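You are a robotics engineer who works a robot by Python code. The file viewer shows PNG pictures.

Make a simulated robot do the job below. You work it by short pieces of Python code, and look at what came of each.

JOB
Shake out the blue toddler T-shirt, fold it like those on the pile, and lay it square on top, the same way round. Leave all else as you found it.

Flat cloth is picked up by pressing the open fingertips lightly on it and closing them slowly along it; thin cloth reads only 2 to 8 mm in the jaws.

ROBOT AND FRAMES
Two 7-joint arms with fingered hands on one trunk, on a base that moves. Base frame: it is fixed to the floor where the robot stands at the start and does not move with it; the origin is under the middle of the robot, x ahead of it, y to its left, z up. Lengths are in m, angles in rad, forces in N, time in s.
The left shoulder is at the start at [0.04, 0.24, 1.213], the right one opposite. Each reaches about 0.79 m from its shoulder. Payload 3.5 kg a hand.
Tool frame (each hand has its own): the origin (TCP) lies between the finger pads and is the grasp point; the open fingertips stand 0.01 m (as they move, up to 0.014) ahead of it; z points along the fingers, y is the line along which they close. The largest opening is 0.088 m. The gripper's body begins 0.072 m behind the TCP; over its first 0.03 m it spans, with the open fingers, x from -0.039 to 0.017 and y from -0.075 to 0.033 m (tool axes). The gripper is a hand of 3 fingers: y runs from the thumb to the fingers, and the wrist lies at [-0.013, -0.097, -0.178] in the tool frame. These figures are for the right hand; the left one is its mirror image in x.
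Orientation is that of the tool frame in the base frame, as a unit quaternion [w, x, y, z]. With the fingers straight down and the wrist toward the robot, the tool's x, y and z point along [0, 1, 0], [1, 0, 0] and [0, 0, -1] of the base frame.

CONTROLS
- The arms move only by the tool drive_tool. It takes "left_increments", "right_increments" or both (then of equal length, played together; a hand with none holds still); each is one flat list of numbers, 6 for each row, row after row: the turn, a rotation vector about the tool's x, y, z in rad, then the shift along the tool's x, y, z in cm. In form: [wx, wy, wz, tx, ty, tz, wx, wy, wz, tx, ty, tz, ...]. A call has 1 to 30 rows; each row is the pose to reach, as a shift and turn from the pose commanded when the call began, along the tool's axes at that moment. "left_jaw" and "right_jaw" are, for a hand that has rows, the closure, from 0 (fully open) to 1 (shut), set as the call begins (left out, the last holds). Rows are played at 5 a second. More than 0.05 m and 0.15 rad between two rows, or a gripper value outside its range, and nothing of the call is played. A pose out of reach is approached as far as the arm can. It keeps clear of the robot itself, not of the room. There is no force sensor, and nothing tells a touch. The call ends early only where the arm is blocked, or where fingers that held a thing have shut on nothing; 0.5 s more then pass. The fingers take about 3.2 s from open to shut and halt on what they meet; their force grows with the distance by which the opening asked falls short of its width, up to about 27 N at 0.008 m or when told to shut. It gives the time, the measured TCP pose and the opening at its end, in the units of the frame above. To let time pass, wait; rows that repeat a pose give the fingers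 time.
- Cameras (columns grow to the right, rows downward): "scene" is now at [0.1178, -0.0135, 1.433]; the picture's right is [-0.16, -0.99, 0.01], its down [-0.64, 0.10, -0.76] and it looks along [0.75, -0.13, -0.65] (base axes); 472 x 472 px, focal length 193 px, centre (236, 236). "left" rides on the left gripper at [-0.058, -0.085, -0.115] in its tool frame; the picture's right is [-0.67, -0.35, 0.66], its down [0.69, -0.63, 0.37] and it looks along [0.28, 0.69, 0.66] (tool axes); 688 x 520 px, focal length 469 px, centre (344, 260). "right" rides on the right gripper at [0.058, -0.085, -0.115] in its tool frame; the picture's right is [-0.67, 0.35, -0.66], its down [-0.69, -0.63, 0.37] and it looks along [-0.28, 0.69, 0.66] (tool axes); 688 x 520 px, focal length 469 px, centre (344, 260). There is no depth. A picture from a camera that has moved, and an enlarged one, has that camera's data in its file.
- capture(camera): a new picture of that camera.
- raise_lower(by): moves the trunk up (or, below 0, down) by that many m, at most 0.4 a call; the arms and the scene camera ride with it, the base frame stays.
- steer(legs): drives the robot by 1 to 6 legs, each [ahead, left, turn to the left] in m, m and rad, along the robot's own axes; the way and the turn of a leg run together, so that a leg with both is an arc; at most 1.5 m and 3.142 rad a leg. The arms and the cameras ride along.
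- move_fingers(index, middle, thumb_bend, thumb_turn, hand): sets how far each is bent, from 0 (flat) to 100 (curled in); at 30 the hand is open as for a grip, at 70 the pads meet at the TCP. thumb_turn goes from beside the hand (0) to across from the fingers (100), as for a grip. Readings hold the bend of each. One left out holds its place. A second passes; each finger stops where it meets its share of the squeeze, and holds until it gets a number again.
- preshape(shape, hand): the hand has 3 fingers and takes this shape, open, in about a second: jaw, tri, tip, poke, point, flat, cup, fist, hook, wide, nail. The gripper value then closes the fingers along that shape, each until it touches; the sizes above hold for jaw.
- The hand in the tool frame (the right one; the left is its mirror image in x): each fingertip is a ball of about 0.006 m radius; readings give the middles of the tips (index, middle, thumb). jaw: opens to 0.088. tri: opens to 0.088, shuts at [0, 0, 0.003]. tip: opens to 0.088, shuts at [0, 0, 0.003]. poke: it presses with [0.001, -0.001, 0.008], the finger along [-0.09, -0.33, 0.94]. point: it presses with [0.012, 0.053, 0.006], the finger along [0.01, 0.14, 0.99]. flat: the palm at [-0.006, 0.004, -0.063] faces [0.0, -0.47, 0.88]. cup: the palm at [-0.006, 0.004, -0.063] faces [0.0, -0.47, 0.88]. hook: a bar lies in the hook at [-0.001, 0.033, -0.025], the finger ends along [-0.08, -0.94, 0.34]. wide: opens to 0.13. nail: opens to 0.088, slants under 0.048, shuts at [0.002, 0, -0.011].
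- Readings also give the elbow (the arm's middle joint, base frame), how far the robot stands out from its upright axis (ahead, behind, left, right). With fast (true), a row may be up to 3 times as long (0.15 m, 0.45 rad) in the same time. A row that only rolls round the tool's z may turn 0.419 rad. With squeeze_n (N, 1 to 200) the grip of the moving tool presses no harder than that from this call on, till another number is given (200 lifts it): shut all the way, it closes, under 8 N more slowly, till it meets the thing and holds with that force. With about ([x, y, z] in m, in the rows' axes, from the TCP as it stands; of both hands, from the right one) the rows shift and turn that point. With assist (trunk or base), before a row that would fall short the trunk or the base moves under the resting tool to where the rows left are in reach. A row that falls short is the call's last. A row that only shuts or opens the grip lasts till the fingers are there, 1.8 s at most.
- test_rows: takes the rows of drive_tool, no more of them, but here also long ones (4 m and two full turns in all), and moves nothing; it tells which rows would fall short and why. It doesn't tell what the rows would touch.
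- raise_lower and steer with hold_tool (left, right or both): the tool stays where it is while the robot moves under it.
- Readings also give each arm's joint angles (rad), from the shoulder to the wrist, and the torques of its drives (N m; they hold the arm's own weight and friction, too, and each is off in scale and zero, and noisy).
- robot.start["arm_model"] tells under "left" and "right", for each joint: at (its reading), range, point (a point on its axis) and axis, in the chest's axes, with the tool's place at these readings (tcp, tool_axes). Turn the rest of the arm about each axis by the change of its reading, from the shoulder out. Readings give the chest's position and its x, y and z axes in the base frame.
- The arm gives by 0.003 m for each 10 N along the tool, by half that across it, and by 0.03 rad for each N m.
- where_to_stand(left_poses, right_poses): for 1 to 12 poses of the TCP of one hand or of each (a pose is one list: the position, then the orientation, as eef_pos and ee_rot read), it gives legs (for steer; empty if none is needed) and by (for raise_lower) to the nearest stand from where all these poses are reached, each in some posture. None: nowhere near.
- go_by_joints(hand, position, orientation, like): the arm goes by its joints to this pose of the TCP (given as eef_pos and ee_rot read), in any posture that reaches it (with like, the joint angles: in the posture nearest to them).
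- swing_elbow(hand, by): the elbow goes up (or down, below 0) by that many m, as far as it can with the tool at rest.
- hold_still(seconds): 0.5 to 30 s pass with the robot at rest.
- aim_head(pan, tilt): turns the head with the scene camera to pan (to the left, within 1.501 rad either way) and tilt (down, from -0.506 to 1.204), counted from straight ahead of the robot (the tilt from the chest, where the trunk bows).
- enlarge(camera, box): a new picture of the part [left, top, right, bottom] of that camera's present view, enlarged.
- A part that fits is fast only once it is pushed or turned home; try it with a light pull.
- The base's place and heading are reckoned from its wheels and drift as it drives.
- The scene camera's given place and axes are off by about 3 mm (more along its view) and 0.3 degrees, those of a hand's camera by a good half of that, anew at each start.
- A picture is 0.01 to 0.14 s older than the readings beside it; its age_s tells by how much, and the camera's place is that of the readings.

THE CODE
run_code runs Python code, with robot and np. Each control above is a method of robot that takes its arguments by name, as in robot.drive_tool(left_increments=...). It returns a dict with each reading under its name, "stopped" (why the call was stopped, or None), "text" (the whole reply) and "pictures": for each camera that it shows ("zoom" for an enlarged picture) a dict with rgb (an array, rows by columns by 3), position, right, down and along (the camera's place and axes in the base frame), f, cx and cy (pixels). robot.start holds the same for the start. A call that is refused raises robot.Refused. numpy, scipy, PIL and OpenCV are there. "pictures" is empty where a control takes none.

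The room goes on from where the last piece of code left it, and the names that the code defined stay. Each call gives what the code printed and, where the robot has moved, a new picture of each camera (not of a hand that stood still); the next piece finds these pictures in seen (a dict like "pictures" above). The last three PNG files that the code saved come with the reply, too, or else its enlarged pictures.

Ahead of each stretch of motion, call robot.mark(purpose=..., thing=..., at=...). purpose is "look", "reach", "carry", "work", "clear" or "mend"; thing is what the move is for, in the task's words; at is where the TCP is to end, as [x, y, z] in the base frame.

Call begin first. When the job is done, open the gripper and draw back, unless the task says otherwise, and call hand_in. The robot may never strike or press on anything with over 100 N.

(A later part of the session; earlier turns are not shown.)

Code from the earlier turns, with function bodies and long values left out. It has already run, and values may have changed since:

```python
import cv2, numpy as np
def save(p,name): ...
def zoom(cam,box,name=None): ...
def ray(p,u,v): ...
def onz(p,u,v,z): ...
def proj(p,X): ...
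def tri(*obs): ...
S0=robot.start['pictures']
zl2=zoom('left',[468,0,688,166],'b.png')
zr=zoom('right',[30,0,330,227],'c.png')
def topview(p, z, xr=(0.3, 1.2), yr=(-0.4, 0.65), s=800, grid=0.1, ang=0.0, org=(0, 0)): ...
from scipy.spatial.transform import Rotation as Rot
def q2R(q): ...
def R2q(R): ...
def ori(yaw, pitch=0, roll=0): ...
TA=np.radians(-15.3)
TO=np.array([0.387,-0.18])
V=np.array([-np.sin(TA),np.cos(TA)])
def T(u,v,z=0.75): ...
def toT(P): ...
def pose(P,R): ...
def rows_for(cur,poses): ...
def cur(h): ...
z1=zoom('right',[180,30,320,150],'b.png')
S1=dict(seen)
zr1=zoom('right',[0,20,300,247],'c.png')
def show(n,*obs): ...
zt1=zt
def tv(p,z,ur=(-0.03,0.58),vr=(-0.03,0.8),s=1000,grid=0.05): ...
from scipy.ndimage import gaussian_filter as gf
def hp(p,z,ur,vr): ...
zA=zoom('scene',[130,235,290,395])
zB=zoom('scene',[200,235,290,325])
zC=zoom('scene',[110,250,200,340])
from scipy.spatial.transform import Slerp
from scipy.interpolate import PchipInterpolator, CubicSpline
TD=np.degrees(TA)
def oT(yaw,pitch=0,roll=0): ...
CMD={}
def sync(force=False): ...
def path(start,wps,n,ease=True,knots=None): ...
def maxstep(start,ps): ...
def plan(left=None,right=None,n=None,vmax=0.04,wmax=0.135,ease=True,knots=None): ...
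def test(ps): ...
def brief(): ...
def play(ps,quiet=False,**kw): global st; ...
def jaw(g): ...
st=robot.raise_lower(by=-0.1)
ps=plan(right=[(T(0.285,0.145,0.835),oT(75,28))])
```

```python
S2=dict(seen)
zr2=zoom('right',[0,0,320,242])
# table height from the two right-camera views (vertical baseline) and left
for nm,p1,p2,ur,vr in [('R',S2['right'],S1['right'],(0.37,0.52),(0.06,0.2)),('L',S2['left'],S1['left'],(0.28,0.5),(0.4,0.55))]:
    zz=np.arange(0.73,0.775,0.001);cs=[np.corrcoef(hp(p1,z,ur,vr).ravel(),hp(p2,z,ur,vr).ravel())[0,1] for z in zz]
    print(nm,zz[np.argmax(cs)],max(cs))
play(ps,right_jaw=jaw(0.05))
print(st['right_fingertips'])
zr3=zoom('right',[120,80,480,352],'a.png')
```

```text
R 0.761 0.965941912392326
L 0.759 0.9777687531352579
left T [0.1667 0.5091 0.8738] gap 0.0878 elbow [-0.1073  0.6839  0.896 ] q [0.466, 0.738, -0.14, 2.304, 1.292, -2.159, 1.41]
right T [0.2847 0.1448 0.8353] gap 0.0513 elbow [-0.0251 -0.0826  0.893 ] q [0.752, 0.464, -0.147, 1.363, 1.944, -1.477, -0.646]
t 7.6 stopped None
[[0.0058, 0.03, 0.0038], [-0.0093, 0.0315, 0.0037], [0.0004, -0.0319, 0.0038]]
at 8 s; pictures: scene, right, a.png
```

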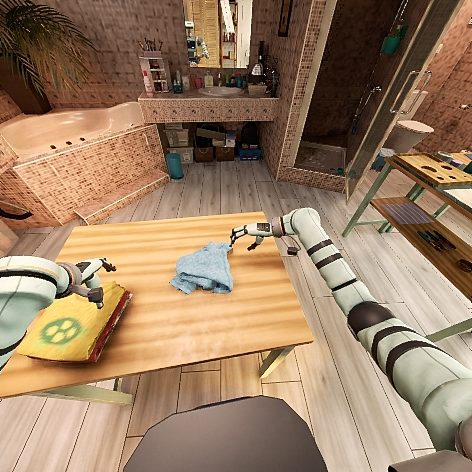

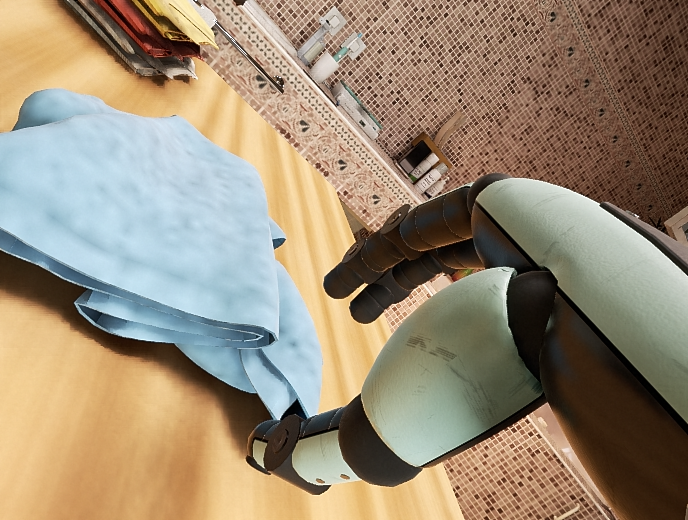

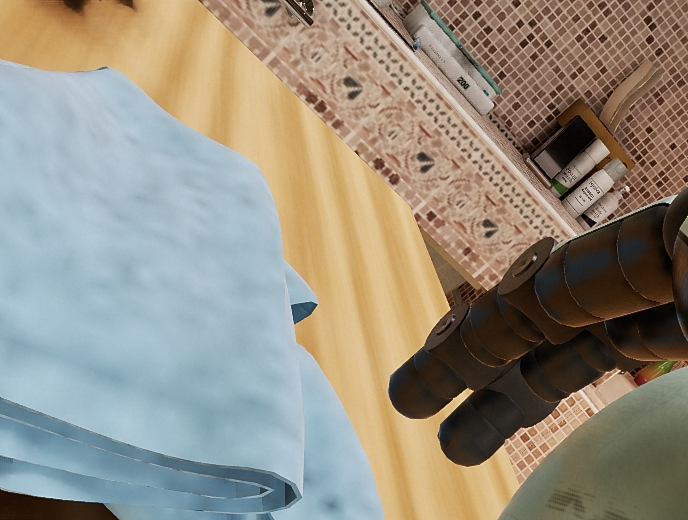

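```python
S3=dict(seen)
zr3=zoom('right',[40,230,360,472],'a.png')
zs3=zoom('scene',[190,215,268,293],'b.png')
save(zr2,'c.png')
```

```text
at 8 s; pictures: a.png, b.png, c.png
```

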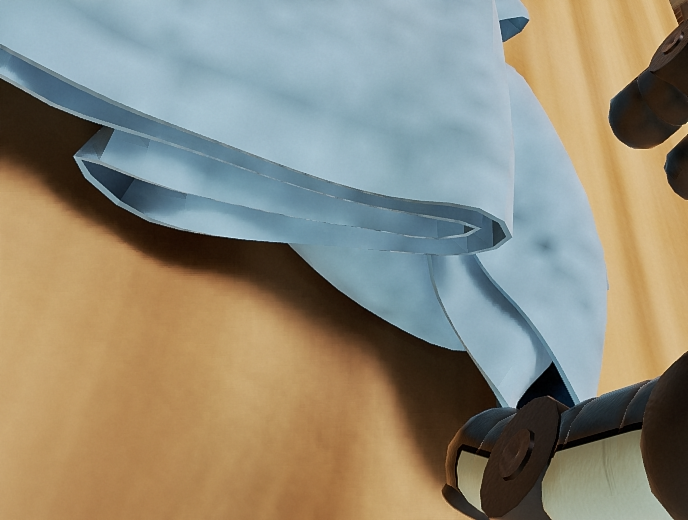

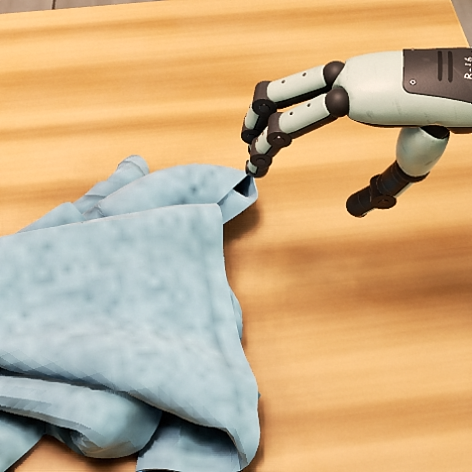

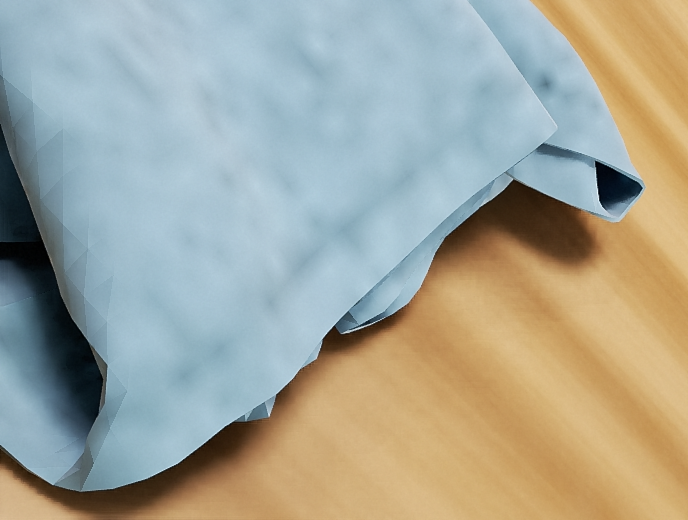

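```python
show('Afold',(zr3,510,235),(zr2,557,127),(zr1,425,303))
show('Atrue',(zr3,76,158),(zr2,337,328),(zr1,227,492))
show('slvR tip',(zr2,645,185),(zr1,519,331),(zr,633,262))
zc=zoom('right',[290,130,410,221],'a.png')
zl3=zoom('left',[548,60,688,166],'b.png')
for nm,p1,p2,ur,vr in [('R23',S2['right'],S3['right'],(0.2,0.27),(0.12,0.18)),('R12',S2['right'],S1['right'],(0.14,0.28),(0.05,0.16)),('R02',S2['right'],S0['right'],(0.14,0.28),(0.05,0.16)),('L2R2',S2['left'],S3['right'],(0.36,0.5),(0.42,0.56)),('L02',S2['left'],S0['left'],(0.25,0.42),(0.4,0.47))]:
    zz=np.arange(0.735,0.775,0.001);cs=[np.corrcoef(hp(p1,z,ur,vr).ravel(),hp(p2,z,ur,vr).ravel())[0,1] for z in zz]
    print(nm,zz[np.argmax(cs)],max(cs))
# scene camera check against the right fingertips
P,R=cur('right')
for t in st['right_fingertips']: print(proj(zs3,P+R@np.array(t)),proj(S3['right'],P+R@np.array(t)))
```

```text
Afold [ 0.7308 -0.0733  0.7995] T [0.3035 0.1937 0.7995] [0.0004 0.0002 0.0006]
Atrue [ 0.6593 -0.0555  0.7647] T [0.2298 0.192  0.7647] [0.0002 0.0003 0.0004]
slvR tip [ 0.756  -0.1062  0.7866] T [0.3364 0.1685 0.7866] [0.0003 0.0009 0.0007]
R23 0.768 0.3135887115955403
R12 0.76 0.9357505125919001
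R02 0.766 0.9525682351656404
L2R2 0.759 0.5663781810276508
L02 0.761 0.9926590756986129
[261.5672 171.655 ] [334.9018 280.4554]
[262.2877 149.6305] [363.1883 304.43  ]
[359.738  209.1527] [268.3288 438.0426]
at 8 s; pictures: a.png, b.png
```

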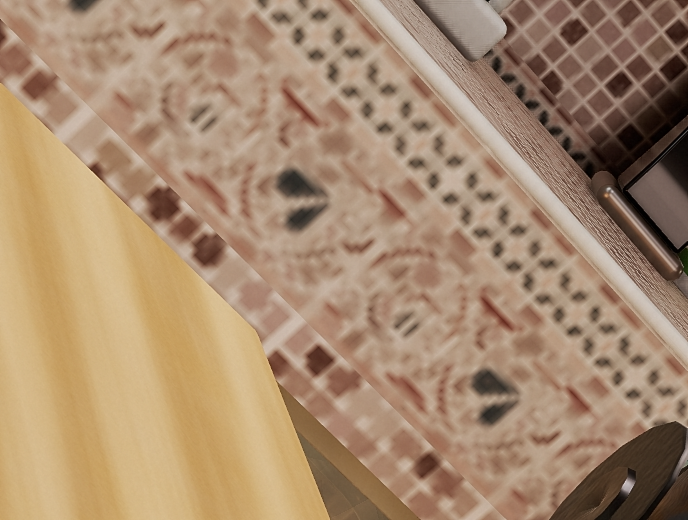

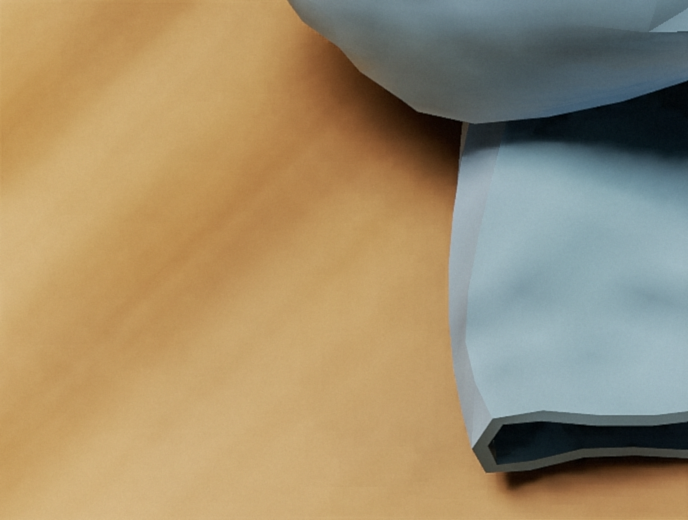

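```python
show('corner',(zc,257,333),(S0['left'],231,155))
show('corner',(zc,257,333),(S0['left'],231,155),(zt1,87,150))
show('slvL',(zl3,474,447),(zl2,96,358))
zb3=zoom('scene',[190,260,250,320],'a.png')
im=zr3['rgb'].copy()
for u in np.arange(0.18,0.32,0.02):
    for v in (0.19,0.21):
        q=proj(zr3,T(u,v,0.76));cv2.circle(im,(int(q[0]),int(q[1])),3,(255,0,0),-1);cv2.putText(im,f'{u:.2f}',(int(q[0]),int(q[1])+14),0,0.4,(255,0,0))
save(im,'b.png')
zr3b=zoom('right',[0,180,200,331],'c.png')
```

```text
corner [1.0998 0.4241 0.7581] T [0.5281 0.7708 0.7581] [0.0015 0.0015]
corner [1.1056 0.4304 0.7567] T [0.5321 0.7784 0.7567] [0.0012 0.0049 0.0042]
slvL [0.6993 0.1322 0.7665] T [0.2188 0.3836 0.7665] [0.001 0.001]
at 8 s; pictures: a.png, b.png, c.png
```

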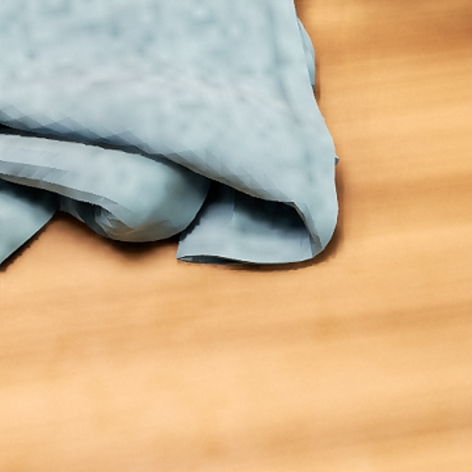

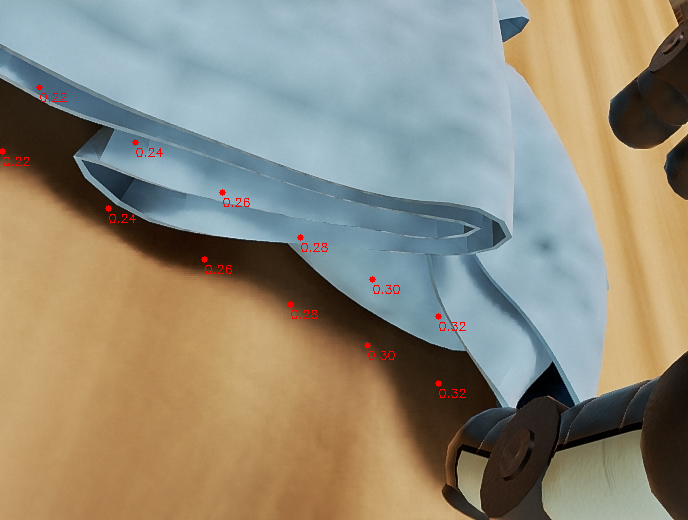

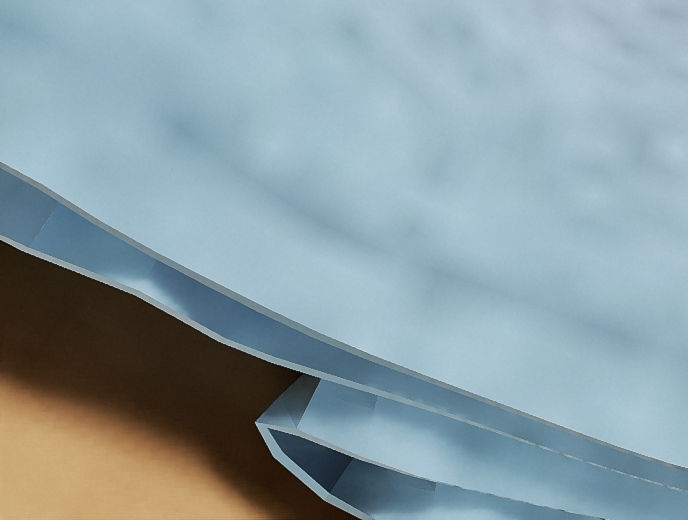

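```python
ZT=0.759
def onv(p,uu,vv,v):
    o,d=ray(p,uu,vv); n=np.array([*V,0]); t=(v-toT(o)[1])/(d@n); return o+t*d
for nm,c in [('top',(400,200)),('top',(300,170)),('top',(100,95)),('bot',(400,252)),('bot',(300,243)),('bot',(200,235)),('low',(380,315)),('slv',(432,260))]:
    print(nm,c,toT(onv(zr3,*c,0.194)))
def drawtips(p,Pt,Rt,tips,im=None,col=(255,0,0)):
    im=p['rgb'].copy() if im is None else im
    for t in tips:
        X=Pt+Rt@np.array(t);q=proj(p,X);rr=p['f']*0.006/((X-p['position'])@p['along'])
        cv2.circle(im,(int(q[0]),int(q[1])),int(rr),col,1)
    return im
def tipsfor(g,h='right'):
    s=1 if h=='right' else -1; y=g/2+0.006
    return [[s*0.0058,y,0.004],[-s*0.009,y,0.004],[0,-y,0.004]]
Rg=oT(82,40)
def tcp_from_thumb(X,R,g): return np.array(X)-R@np.array([0,-(g/2+0.006),0.004])
Pg=tcp_from_thumb(T(0.276,0.205,0.774),Rg,0.051)
print(toT(Pg),[toT(Pg+Rg@np.array(t)) for t in tipsfor(0.051)])
save(drawtips(zr3,Pg,Rg,tipsfor(0.051)),'a.png');save(drawtips(zr2,Pg,Rg,tipsfor(0.051)),'b.png');save(drawtips(zr,Pg,Rg,tipsfor(0.051)),'c.png')
print(test({'right':[(Pg,Rg)]}))
```

```text
top (400, 200) [0.2807 0.194  0.7923]
top (300, 170) [0.2615 0.194  0.786 ]
top (100, 95) [0.2258 0.194  0.7775]
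bot (400, 252) [0.2898 0.194  0.7817]
bot (300, 243) [0.2731 0.194  0.7713]
bot (200, 235) [0.2574 0.194  0.7612]
low (380, 315) [0.2985 0.194  0.7653]
slv (432, 260) [0.2964 0.194  0.7841]
[0.279  0.2263 0.7973] [array([0.277 , 0.2536, 0.8145]), array([0.2916, 0.2515, 0.8145]), array([0.276, 0.205, 0.774])]
every row is in reach
right fingertips at the last pose, as now bent (base frame): [[0.721, -0.009, 0.815], [0.734, -0.015, 0.816], [0.706, -0.055, 0.775]]
at 8 s; pictures: scene, a.png, b.png, c.png
```

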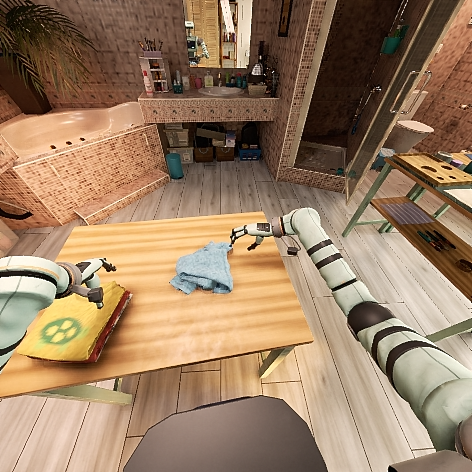

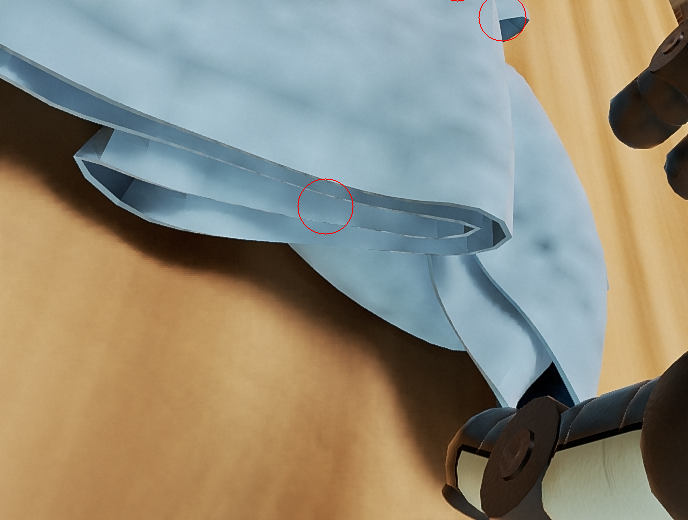

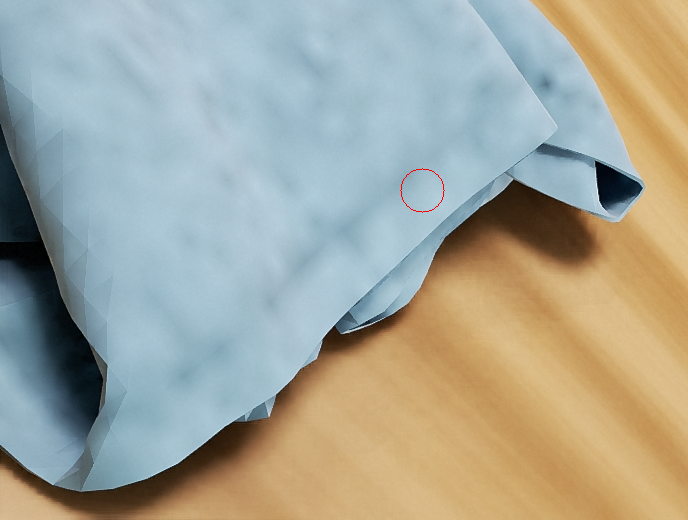

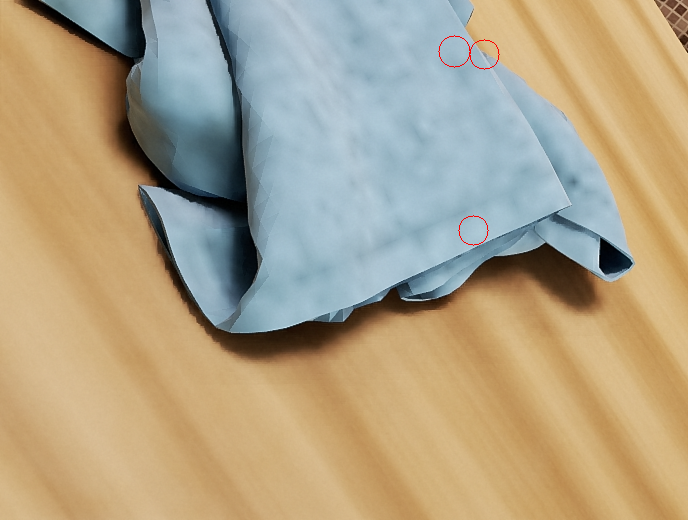

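```python
def match(p1,c,p2,curve):
    curve=np.array(curve,float);pts=np.concatenate([np.linspace(a,b,40) for a,b in zip(curve,curve[1:])])
    res=[tri((p1,*c),(p2,*q)) for q in pts];i=int(np.argmin([e[0] for X,e in res]));return res[i][0],res[i][1][0],pts[i]
low=[(290,245),(320,275),(380,315),(430,342),(465,351)]
for c in [(420,331),(380,347),(330,355)]:
    X,e,q=match(z1,c,zr3,low);print('low',toT(X),round(e,4),q)
fl=[(76,158),(82,178),(115,205),(160,227),(230,238),(300,243),(380,252),(470,255),(510,238)]
for c in [(345,334),(385,320),(412,298),(437,252),(470,215),(510,180)]:
    X,e,q=match(zr2,c,zr3,fl);print('flap',toT(X),round(e,4),q)
top=[(0,45),(100,93),(200,133),(300,172),(400,198),(470,205),(505,222)]
for c in [(330,332),(400,270),(470,205),(520,165)]:
    X,e,q=match(zr2,c,zr3,top);print('top',toT(X),round(e,4),q)
```

```text
low [0.3183 0.1951 0.7661] 0.0 [451.5385 347.5385]
low [0.3049 0.1946 0.7648] 0.0 [401.7949 326.7692]
low [0.2896 0.1961 0.7645] 0.0 [344.6154 291.4103]
flap [0.2294 0.19   0.7663] 0.0002 [ 76. 158.]
flap [0.2433 0.1871 0.764 ] 0.0 [134.6154 214.5897]
flap [0.2527 0.1869 0.7667] 0.0 [188.7179 231.5128]
flap [0.2674 0.1915 0.7703] 0.0 [271.2821 240.9487]
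flap [0.2801 0.193  0.7764] 0.0 [345.1282 248.0769]
flap [0.2922 0.1926 0.7848] 0.0 [419.2308 253.3077]
top [0.2154 0.19   0.7797] 0.0 [43.5897 65.9231]
top [0.2407 0.1911 0.7832] 0.0 [192.3077 129.9231]
top [0.2681 0.1926 0.7892] 0.0 [338.4615 182.    ]
top [0.2839 0.1919 0.797 ] 0.0 [428.7179 200.8718]
at 8 s; pictures: none, as the robot has not moved
```

```python
edge=[(600,400),(606,330),(606,280),(590,210),(565,150),(530,85),(508,65)]
for c in [(500,295),(470,250),(440,215),(410,190)]:
    X,e,q=match(zr1,c,zr3,edge);print('edge',toT(X),round(e,4),q)
ps=plan(right=[(T(0.343,0.195,0.835),oT(-5,-15))],left=[(T(0.21,0.372,0.83),oT(45,0))])
print(len(ps['right']),test(ps))
```

```text
edge [0.3137 0.18   0.8144] 0.0 [601.8974 262.0513]
edge [0.3286 0.1972 0.8041] 0.0 [602.7179 265.641 ]
edge [0.3344 0.2118 0.7997] 0.0 [597.7949 244.1026]
edge [0.3311 0.2228 0.8012] 0.0 [587.4359 203.8462]
15 every row is in reach
left fingertips at the last pose, as now bent (base frame): [[0.732, 0.143, 0.829], [0.726, 0.155, 0.828], [0.644, 0.098, 0.83]]
right fingertips at the last pose, as now bent (base frame): [[0.798, -0.087, 0.823], [0.793, -0.1, 0.824], [0.739, -0.071, 0.841]]
at 8 s; pictures: scene
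```

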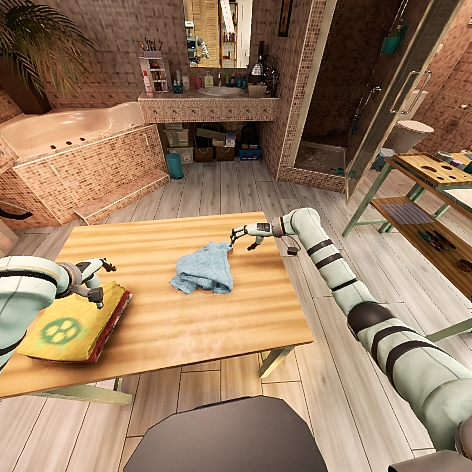

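```python
robot.mark(purpose="reach",thing="blue toddler T-shirt, both sleeve ends",at=[float(v) for v in T(0.34,0.195,0.785)])
ps=plan(right=[(T(0.343,0.195,0.84),oT(-5,-15))],left=[(T(0.21,0.372,0.825),oT(45,0))])
play(ps,left_jaw=jaw(0.055))
print(st['left_fingertips'])
```

```text
left T [0.21   0.3709 0.8246] gap 0.0566 elbow [-0.0543  0.4714  0.852 ] q [0.698, 0.037, -0.414, 1.833, 0.869, -2.873, 2.417]
right T [0.3426 0.1951 0.8403] gap 0.0513 elbow [0.0597 0.0319 0.97  ] q [1.199, 0.216, -0.431, 1.108, 1.025, -1.965, 1.333]
t 11.1 stopped None
[[-0.0052, 0.034, 0.0036], [0.009, 0.0337, 0.0034], [0.0001, -0.0346, 0.003]]
at 11 s; pictures: scene, right, left
```

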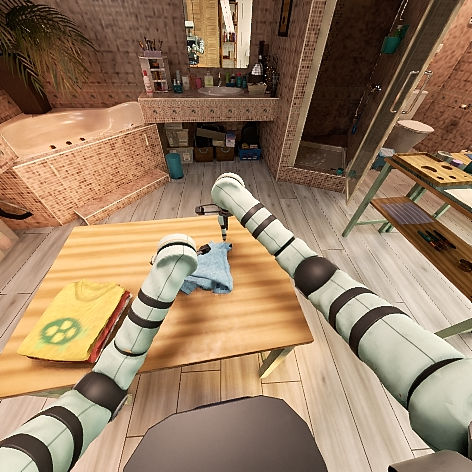

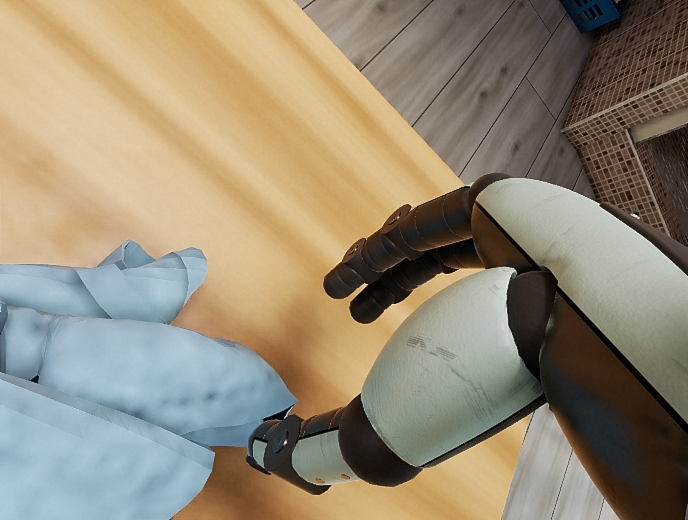

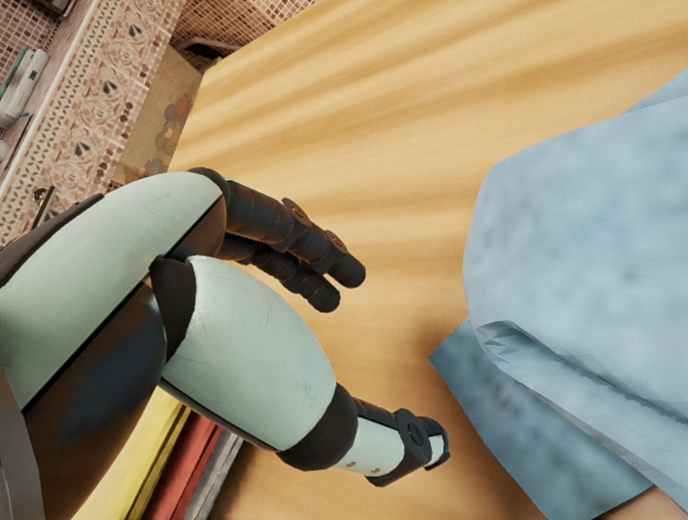

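```python
S4=dict(seen)
zr4=zoom('right',[0,220,320,462],'a.png')
zl4=zoom('left',[400,290,688,508],'b.png')
zp4=zoom('scene',[10,262,140,392],'c.png')
```

```text
at 11 s; pictures: a.png, b.png, c.png
```

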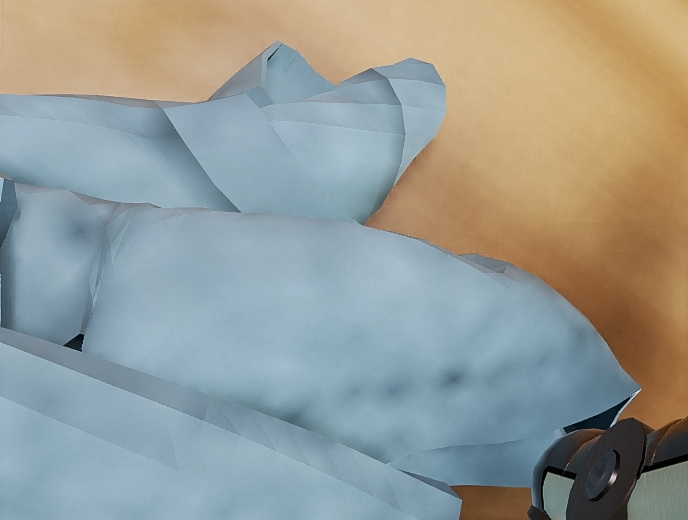

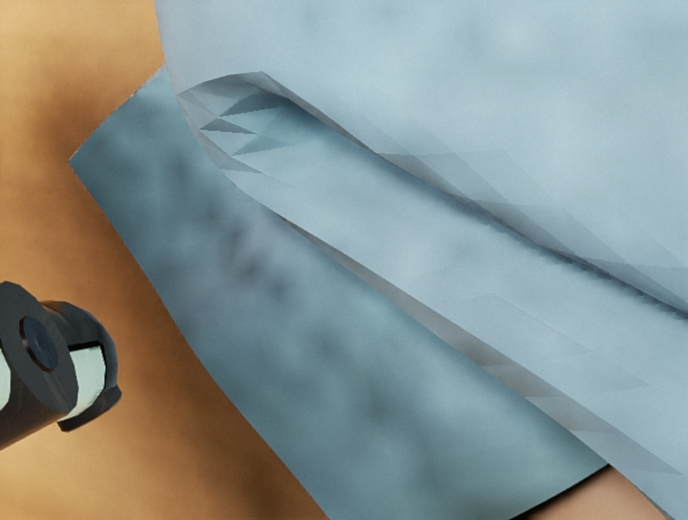

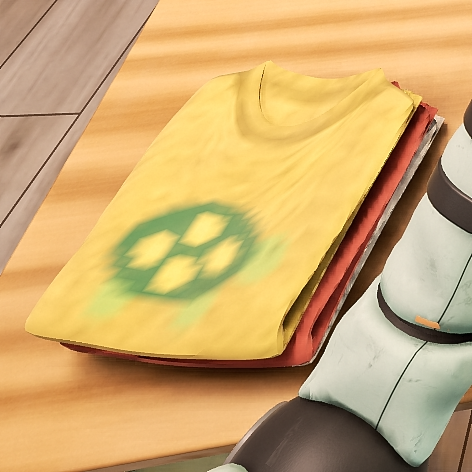

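```python
show('R tip',(zr4,640,390),(zr2,645,185),(zr1,519,331))
show('R spot',(zr4,452,378),(zr2,547,83),(zr1,420,258))
show('R spot2',(zr4,297,418),(zr1,372,226))
show('Afold',(zr4,462,500),(zr3,510,235))
e4=[(640,390),(600,335),(560,295),(510,265),(460,255),(400,237),(360,225)]
for c in [(600,335),(560,295),(510,265),(420,243)]:
    X,e,q=match(zr4,c,zr3,edge);print('edge',toT(X),round(e,4),q)
show('N1',(zr4,435,65),(zr1,412,162))
C1=show('L C1',(zl4,70,160),(zl3,474,447))
C1=show('L C1',(zl4,70,160),(zl2,96,358))
show('roll',(zl4,178,95),(zl2,160,210))
show('roll2',(zl4,260,73),(zl2,197,137))
for c in [(165,67),(328,520),(190,345),(608,466)]: print(c,toT(onz(zl4,*c,0.767)))
```

```text
R tip [ 0.7546 -0.1057  0.7877] T [0.335  0.1687 0.7877] [0.0004 0.0002 0.0006]
R spot [ 0.7466 -0.0657  0.7976] T [0.3167 0.2051 0.7976] [0.0001 0.0004 0.0003]
R spot2 [ 0.7354 -0.0455  0.8076] T [0.3005 0.2217 0.8076] [0.0033 0.0033]
Afold [ 0.7294 -0.0739  0.8003] T [0.3022 0.1927 0.8003] [0.0008 0.0008]
edge [0.3383 0.1837 0.7927] 0.0 [603.5385 358.7179]
edge [0.3396 0.1955 0.7944] 0.0 [606.     317.1795]
edge [0.338  0.2076 0.7974] 0.0 [603.5385 269.2308]
edge [0.3314 0.2238 0.801 ] 0.0 [586.7949 202.3077]
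N1 [ 0.8038 -0.0485  0.7754] T [0.3673 0.2368 0.7754] [0.0007 0.0007]
L C1 [0.6982 0.1338 0.768 ] T [0.2173 0.3848 0.768 ] [0.0002 0.0002]
L C1 [0.6974 0.1323 0.7699] T [0.217  0.3831 0.7699] [0.0005 0.0005]
roll [0.6952 0.0983 0.7944] T [0.2238 0.3498 0.7944] [0.0012 0.0012]
roll2 [0.6922 0.0822 0.8049] T [0.2253 0.3334 0.8049] [0.0007 0.0007]
(165, 67) [0.2359 0.3695 0.767 ]
(328, 520) [0.1728 0.3345 0.767 ]
(190, 345) [0.1912 0.358  0.767 ]
(608, 466) [0.1885 0.3021 0.767 ]
at 11 s; pictures: none, as the robot has not moved
```

```python
Rr=oT(-5,-25)
Pr=tcp_from_thumb(T(0.317,0.198,0.800),Rr,0.051)
e=np.array([0.665,0.747]);ax=np.array([0.747,-0.665])
cL=np.array([0.217,0.384])-0.012*e+0.017*ax
Pl=T(*cL,0.768);Rl=oT(45,0)
print(toT(Pr),[toT(Pr+Rr@np.array(t)) for t in tipsfor(0.051)])
print(toT(Pl),[toT(Pl+Rl@np.array(t)) for t in tipsfor(0.0566,'left')])
save(drawtips(S4['right'],Pr,Rr,tipsfor(0.051)),'a.png');save(drawtips(S4['left'],Pl,Rl,tipsfor(0.0566,'left')),'b.png')
ps=plan(right=[(Pr+[0,0,0.02],Rr),(Pr,Rr)],left=[(Pl+[0,0,0.02],Rl),(Pl,Rl)],n=6)
print(test(ps))
```

```text
[0.3471 0.1954 0.7903] [array([0.3744, 0.1988, 0.7734]), array([0.3731, 0.1841, 0.7734]), array([0.317, 0.198, 0.8  ])]
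[0.2217 0.3637 0.768 ] [array([0.2501, 0.3839, 0.764 ]), array([0.2396, 0.3943, 0.764 ]), array([0.1975, 0.3395, 0.764 ])]
every row is in reach
left fingertips at the last pose, as now bent (base frame): [[0.728, 0.124, 0.765], [0.721, 0.136, 0.766], [0.666, 0.095, 0.766]]
right fingertips at the last pose, as now bent (base frame): [[0.799, -0.087, 0.774], [0.795, -0.1, 0.775], [0.744, -0.072, 0.802]]
at 11 s; pictures: scene, a.png, b.png
```

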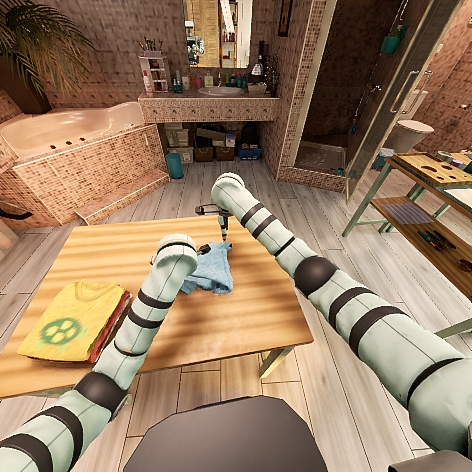

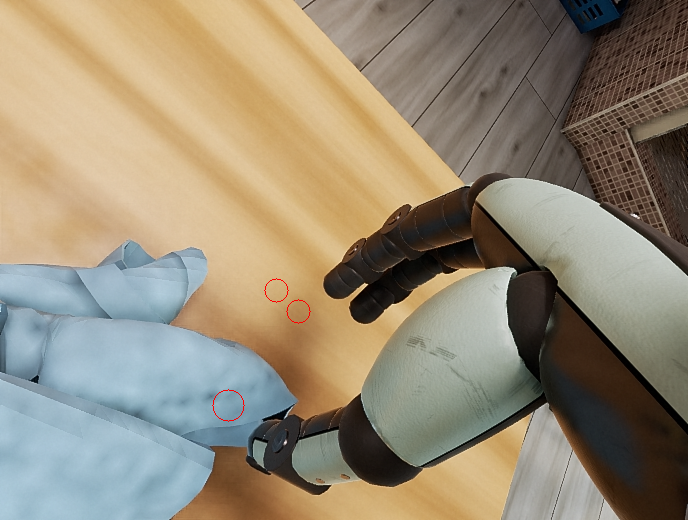

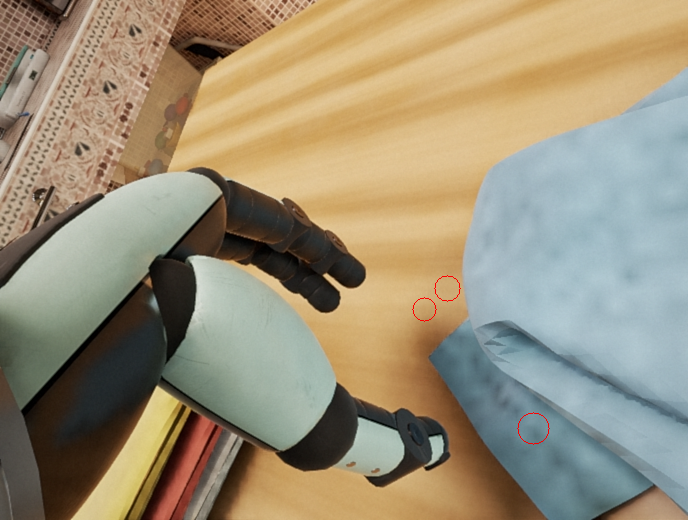

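```python
Pr=Pr+np.array([*V,0])*0.003
ps=plan(right=[(Pr+[0,0,0.02],Rr),(Pr,Rr)],left=[(Pl+[0,0,0.02],Rl),(Pl,Rl)],n=6)
play(ps)
print(st['left_fingertips'],st['right_fingertips'],st['left_joint torques'])
```

```text
left T [0.2221 0.3631 0.7707] gap 0.0559 elbow [-0.037   0.5103  0.862 ] q [0.745, 0.194, -0.602, 1.686, 0.85, -2.566, 2.445]
right T [0.3463 0.1988 0.7908] gap 0.0513 elbow [0.0704 0.0649 0.998 ] q [1.321, 0.14, -0.435, 0.67, 1.035, -1.77, 1.133]
t 12.7 stopped None
[[-0.0052, 0.034, 0.0036], [0.009, 0.0337, 0.0034], [0.0001, -0.0346, 0.003]] [[0.0058, 0.03, 0.0038], [-0.0093, 0.0315, 0.0037], [0.0004, -0.0319, 0.0038]] [8.12, 0.06, 1.26, 1.51, 0.35, 0.12, -0.11]
at 13 s; pictures: scene, right, left
```

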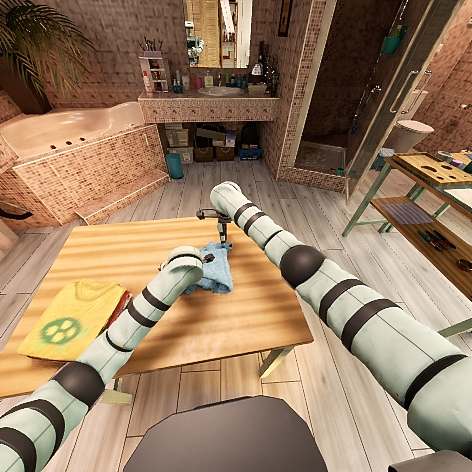

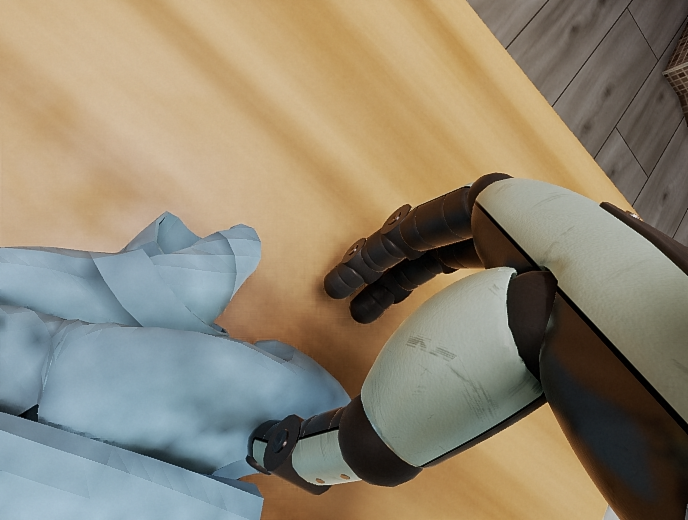

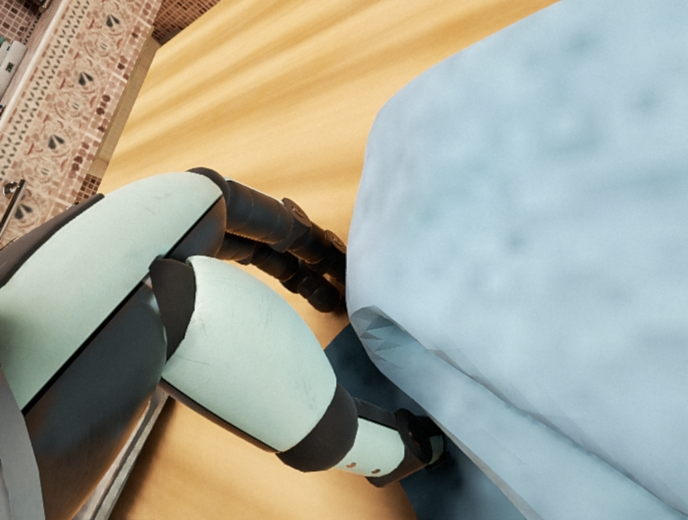

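```python
robot.mark(purpose="work",thing="blue toddler T-shirt, pinch both sleeve ends",at=[float(v) for v in Pr])
Pr2=Pr-Rr[:,1]*0.021
ps=plan(right=[(Pr2,Rr)],left=[(Pl+[0,0,0.001],Rl)],n=9,ease=False)
for h in ps: ps[h]+= [ps[h][-1]]*3
play(ps,left_jaw=1,right_jaw=1)
print(st['left_fingertips'],st['right_fingertips'])
```

```text
left T [0.222  0.3618 0.7708] gap 0.0 elbow [-0.0367  0.5094  0.862 ] q [0.745, 0.19, -0.6, 1.686, 0.85, -2.569, 2.445]
right T [0.3273 0.2006 0.7997] gap 0.0 elbow [0.0607 0.0508 0.974 ] q [1.229, 0.159, -0.41, 0.894, 1.073, -1.941, 1.264]
t 15.7 stopped None
[[-0.0049, -0.0029, 0.0014], [0.0091, -0.0025, 0.0027], [0.0008, -0.0146, 0.0016]] [[0.0043, 0.0002, 0.0028], [-0.0099, 0.0019, 0.0036], [-0.0014, -0.0062, 0.0029]]
at 16 s; pictures: scene, right, left
```

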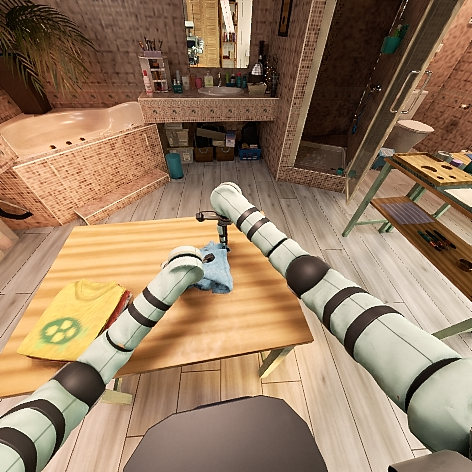

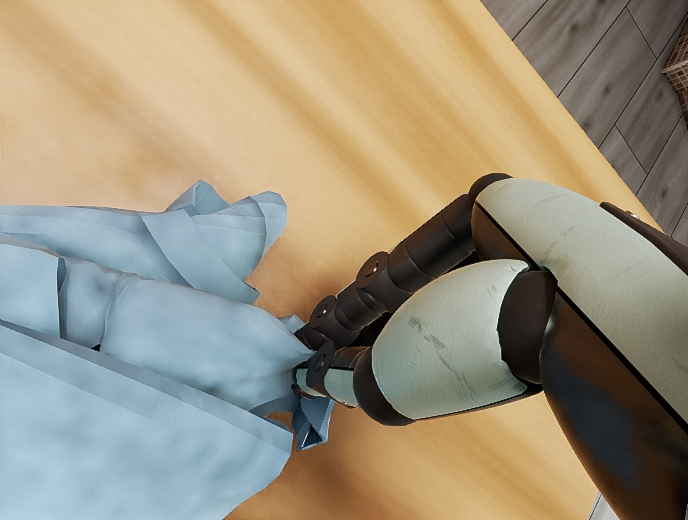

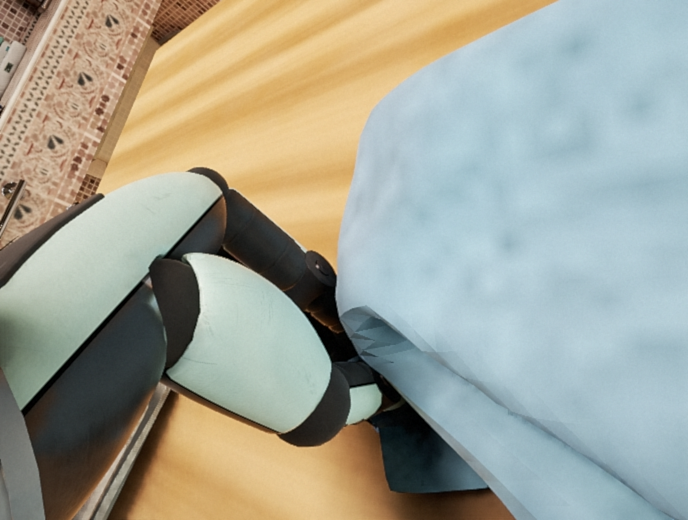

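```python
zoom('right',[230,280,430,470],'a.png');zoom('left',[280,290,500,500],'b.png');print(st['text'])
```

```text
t: 15.7
left_eef_pos: [0.6966, 0.1104, 0.7708]
left_ee_rot: [-0.002, 0.504, 0.864, -0.003]
left_finger_gap: 0.0
left_shape: jaw
left_bend: [72.0, 72.0, 62.0, 100.0]
left_fingertips: [[-0.0049, -0.0029, 0.0014], [0.0091, -0.0025, 0.0027], [0.0008, -0.0146, 0.0016]]
left_joint angles: [0.745, 0.19, -0.6, 1.686, 0.85, -2.569, 2.445]
left_joint torques: [7.64, 1.26, 1.63, 1.7, -0.04, -0.12, 0.01]
left_elbow: [0.486, 0.321, 0.862]
right_eef_pos: [0.7556, -0.0729, 0.7997]
right_ee_rot: [-0.178, 0.801, 0.558, -0.123]
right_finger_gap: 0.0
right_shape: jaw
right_bend: [71.0, 71.0, 70.0, 100.0]
right_fingertips: [[0.0043, 0.0002, 0.0028], [-0.0099, 0.0019, 0.0036], [-0.0014, -0.0062, 0.0029]]
right_joint angles: [1.229, 0.159, -0.41, 0.894, 1.073, -1.941, 1.264]
right_joint torques: [13.86, 3.08, 3.08, 4.69, 0.02, -0.07, -0.02]
right_elbow: [0.459, -0.147, 0.974]
left joints allow a turn about the tool's z of: [4.189, -0.524]
right joints allow a turn about the tool's z of: [0.524, -1.047]
trunk travel left (down, up): [-0.19, 0.265]
robot x, y, heading: [0.1734, 0.1452, -0.268]
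stands out: [0.68, 0.26, 0.32, 0.3]
chest position: [0.2004, 0.1372, 1.1103]
chest axes: [[0.948, -0.2568, -0.1881], [0.2615, 0.9652, 0.0003], [0.1814, -0.0494, 0.9822]]
head pan, tilt: [-0.164, 0.628]
at 16 s; pictures: a.png, b.png
```

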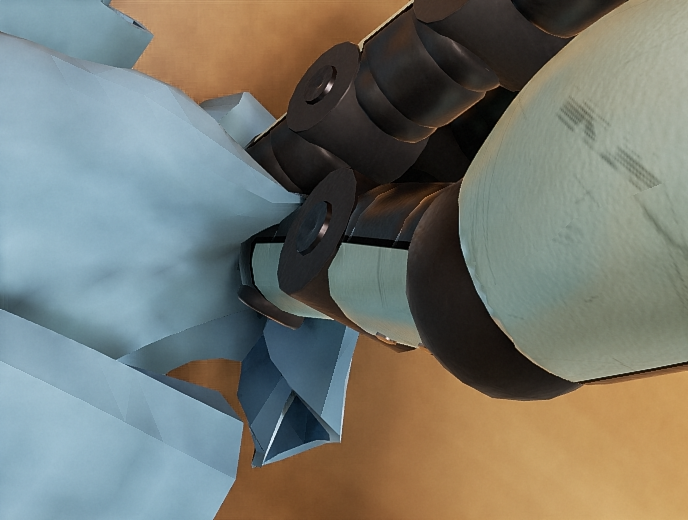

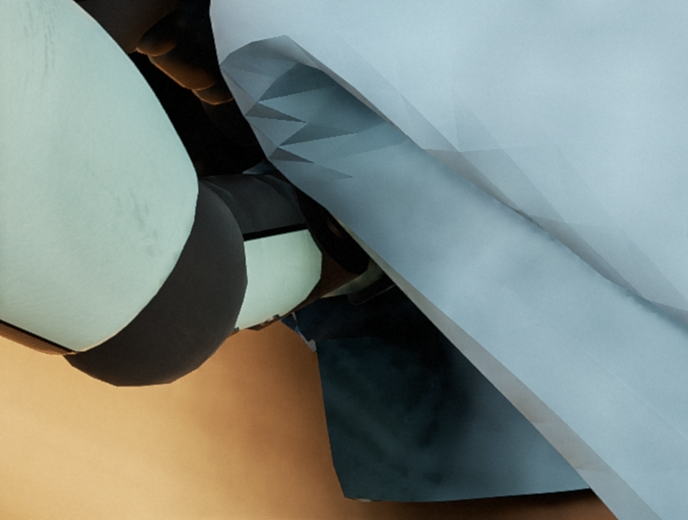

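```python
robot.mark(purpose="work",thing="blue toddler T-shirt, lift and spread to shake out",at=[float(v) for v in T(0.26,0.09,1.2)])
ps=plan(left=[(T(0.222,0.375,0.82),oT(38,0)),(T(0.25,0.405,1.0),oT(0,15))],right=[(T(0.325,0.18,0.85),oT(-5,-15)),(T(0.26,0.095,1.0),oT(0,15))],vmax=0.03)
print(len(ps['left']),test(ps).split('\n')[0])
play(ps)
print(st['left_fingertips'],st['right_fingertips'])
za=zoom('scene',[80,130,340,390],'a.png')
```

```text
11 every row is in reach
left T [0.2502 0.4051 0.9999] gap 0.0 elbow [0.0192 0.6045 0.947 ] q [0.967, 0.562, -0.328, 2.157, 1.222, -2.358, 1.634]
right T [0.2603 0.0938 0.9994] gap 0.0 elbow [ 0.0136 -0.0689  0.926 ] q [0.918, 0.463, -0.201, 2.129, 1.148, -2.368, 1.473]
t 19.4 stopped None
[[-0.0047, -0.0021, 0.002], [0.0089, -0.0036, 0.0031], [-0.0013, -0.014, 0.0017]] [[0.0045, -0.0007, 0.0018], [-0.0099, 0.0019, 0.0036], [-0.0014, -0.0062, 0.0029]]
at 20 s; pictures: scene, right, left, a.png
```

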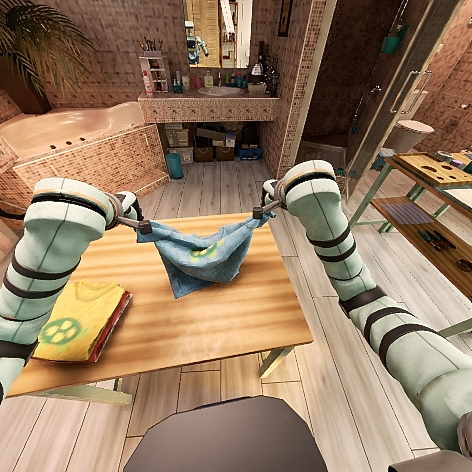

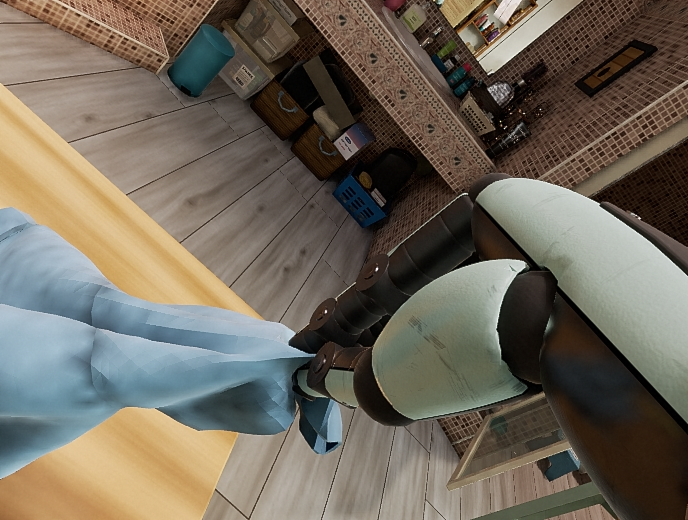

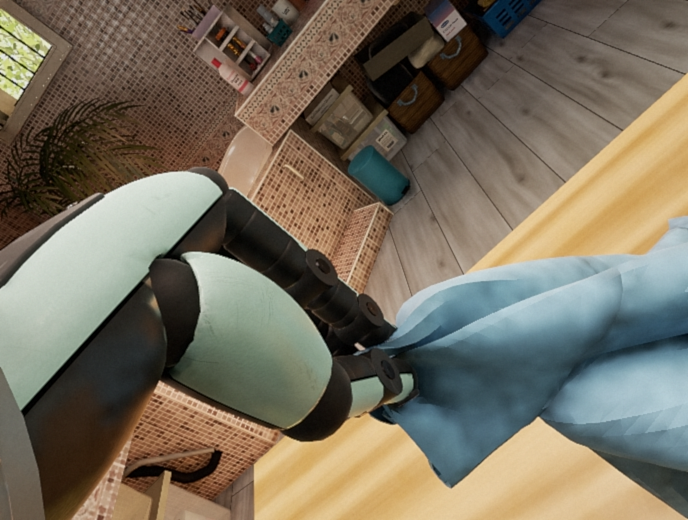

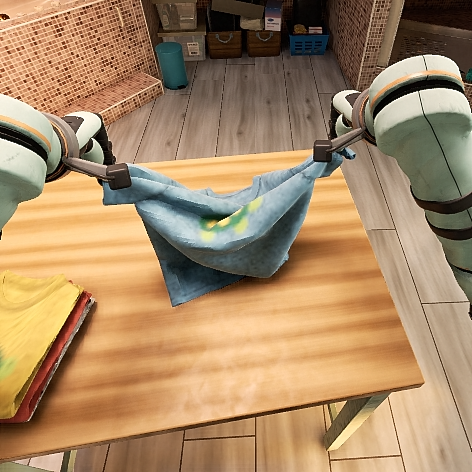

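```python
ps=plan(left=[(T(0.26,0.428,1.2),oT(0,35))],right=[(T(0.26,0.072,1.2),oT(0,35))],vmax=0.04)
print(len(ps['left']),test(ps).split('\n')[0])
play(ps)
za=zoom('scene',[60,60,340,340],'a.png')
```

```text
7 every row is in reach
left T [0.2601 0.4289 1.1999] gap 0.0 elbow [0.07   0.6008 1.054 ] q [1.332, 0.653, -0.157, 2.122, 1.344, -2.456, 1.593]
right T [0.2603 0.0704 1.1998] gap 0.0 elbow [ 0.0732 -0.0629  1.032 ] q [1.293, 0.546, -0.031, 2.133, 1.312, -2.541, 1.501]
t 23.0 stopped None
at 23 s; pictures: scene, right, left, a.png
```

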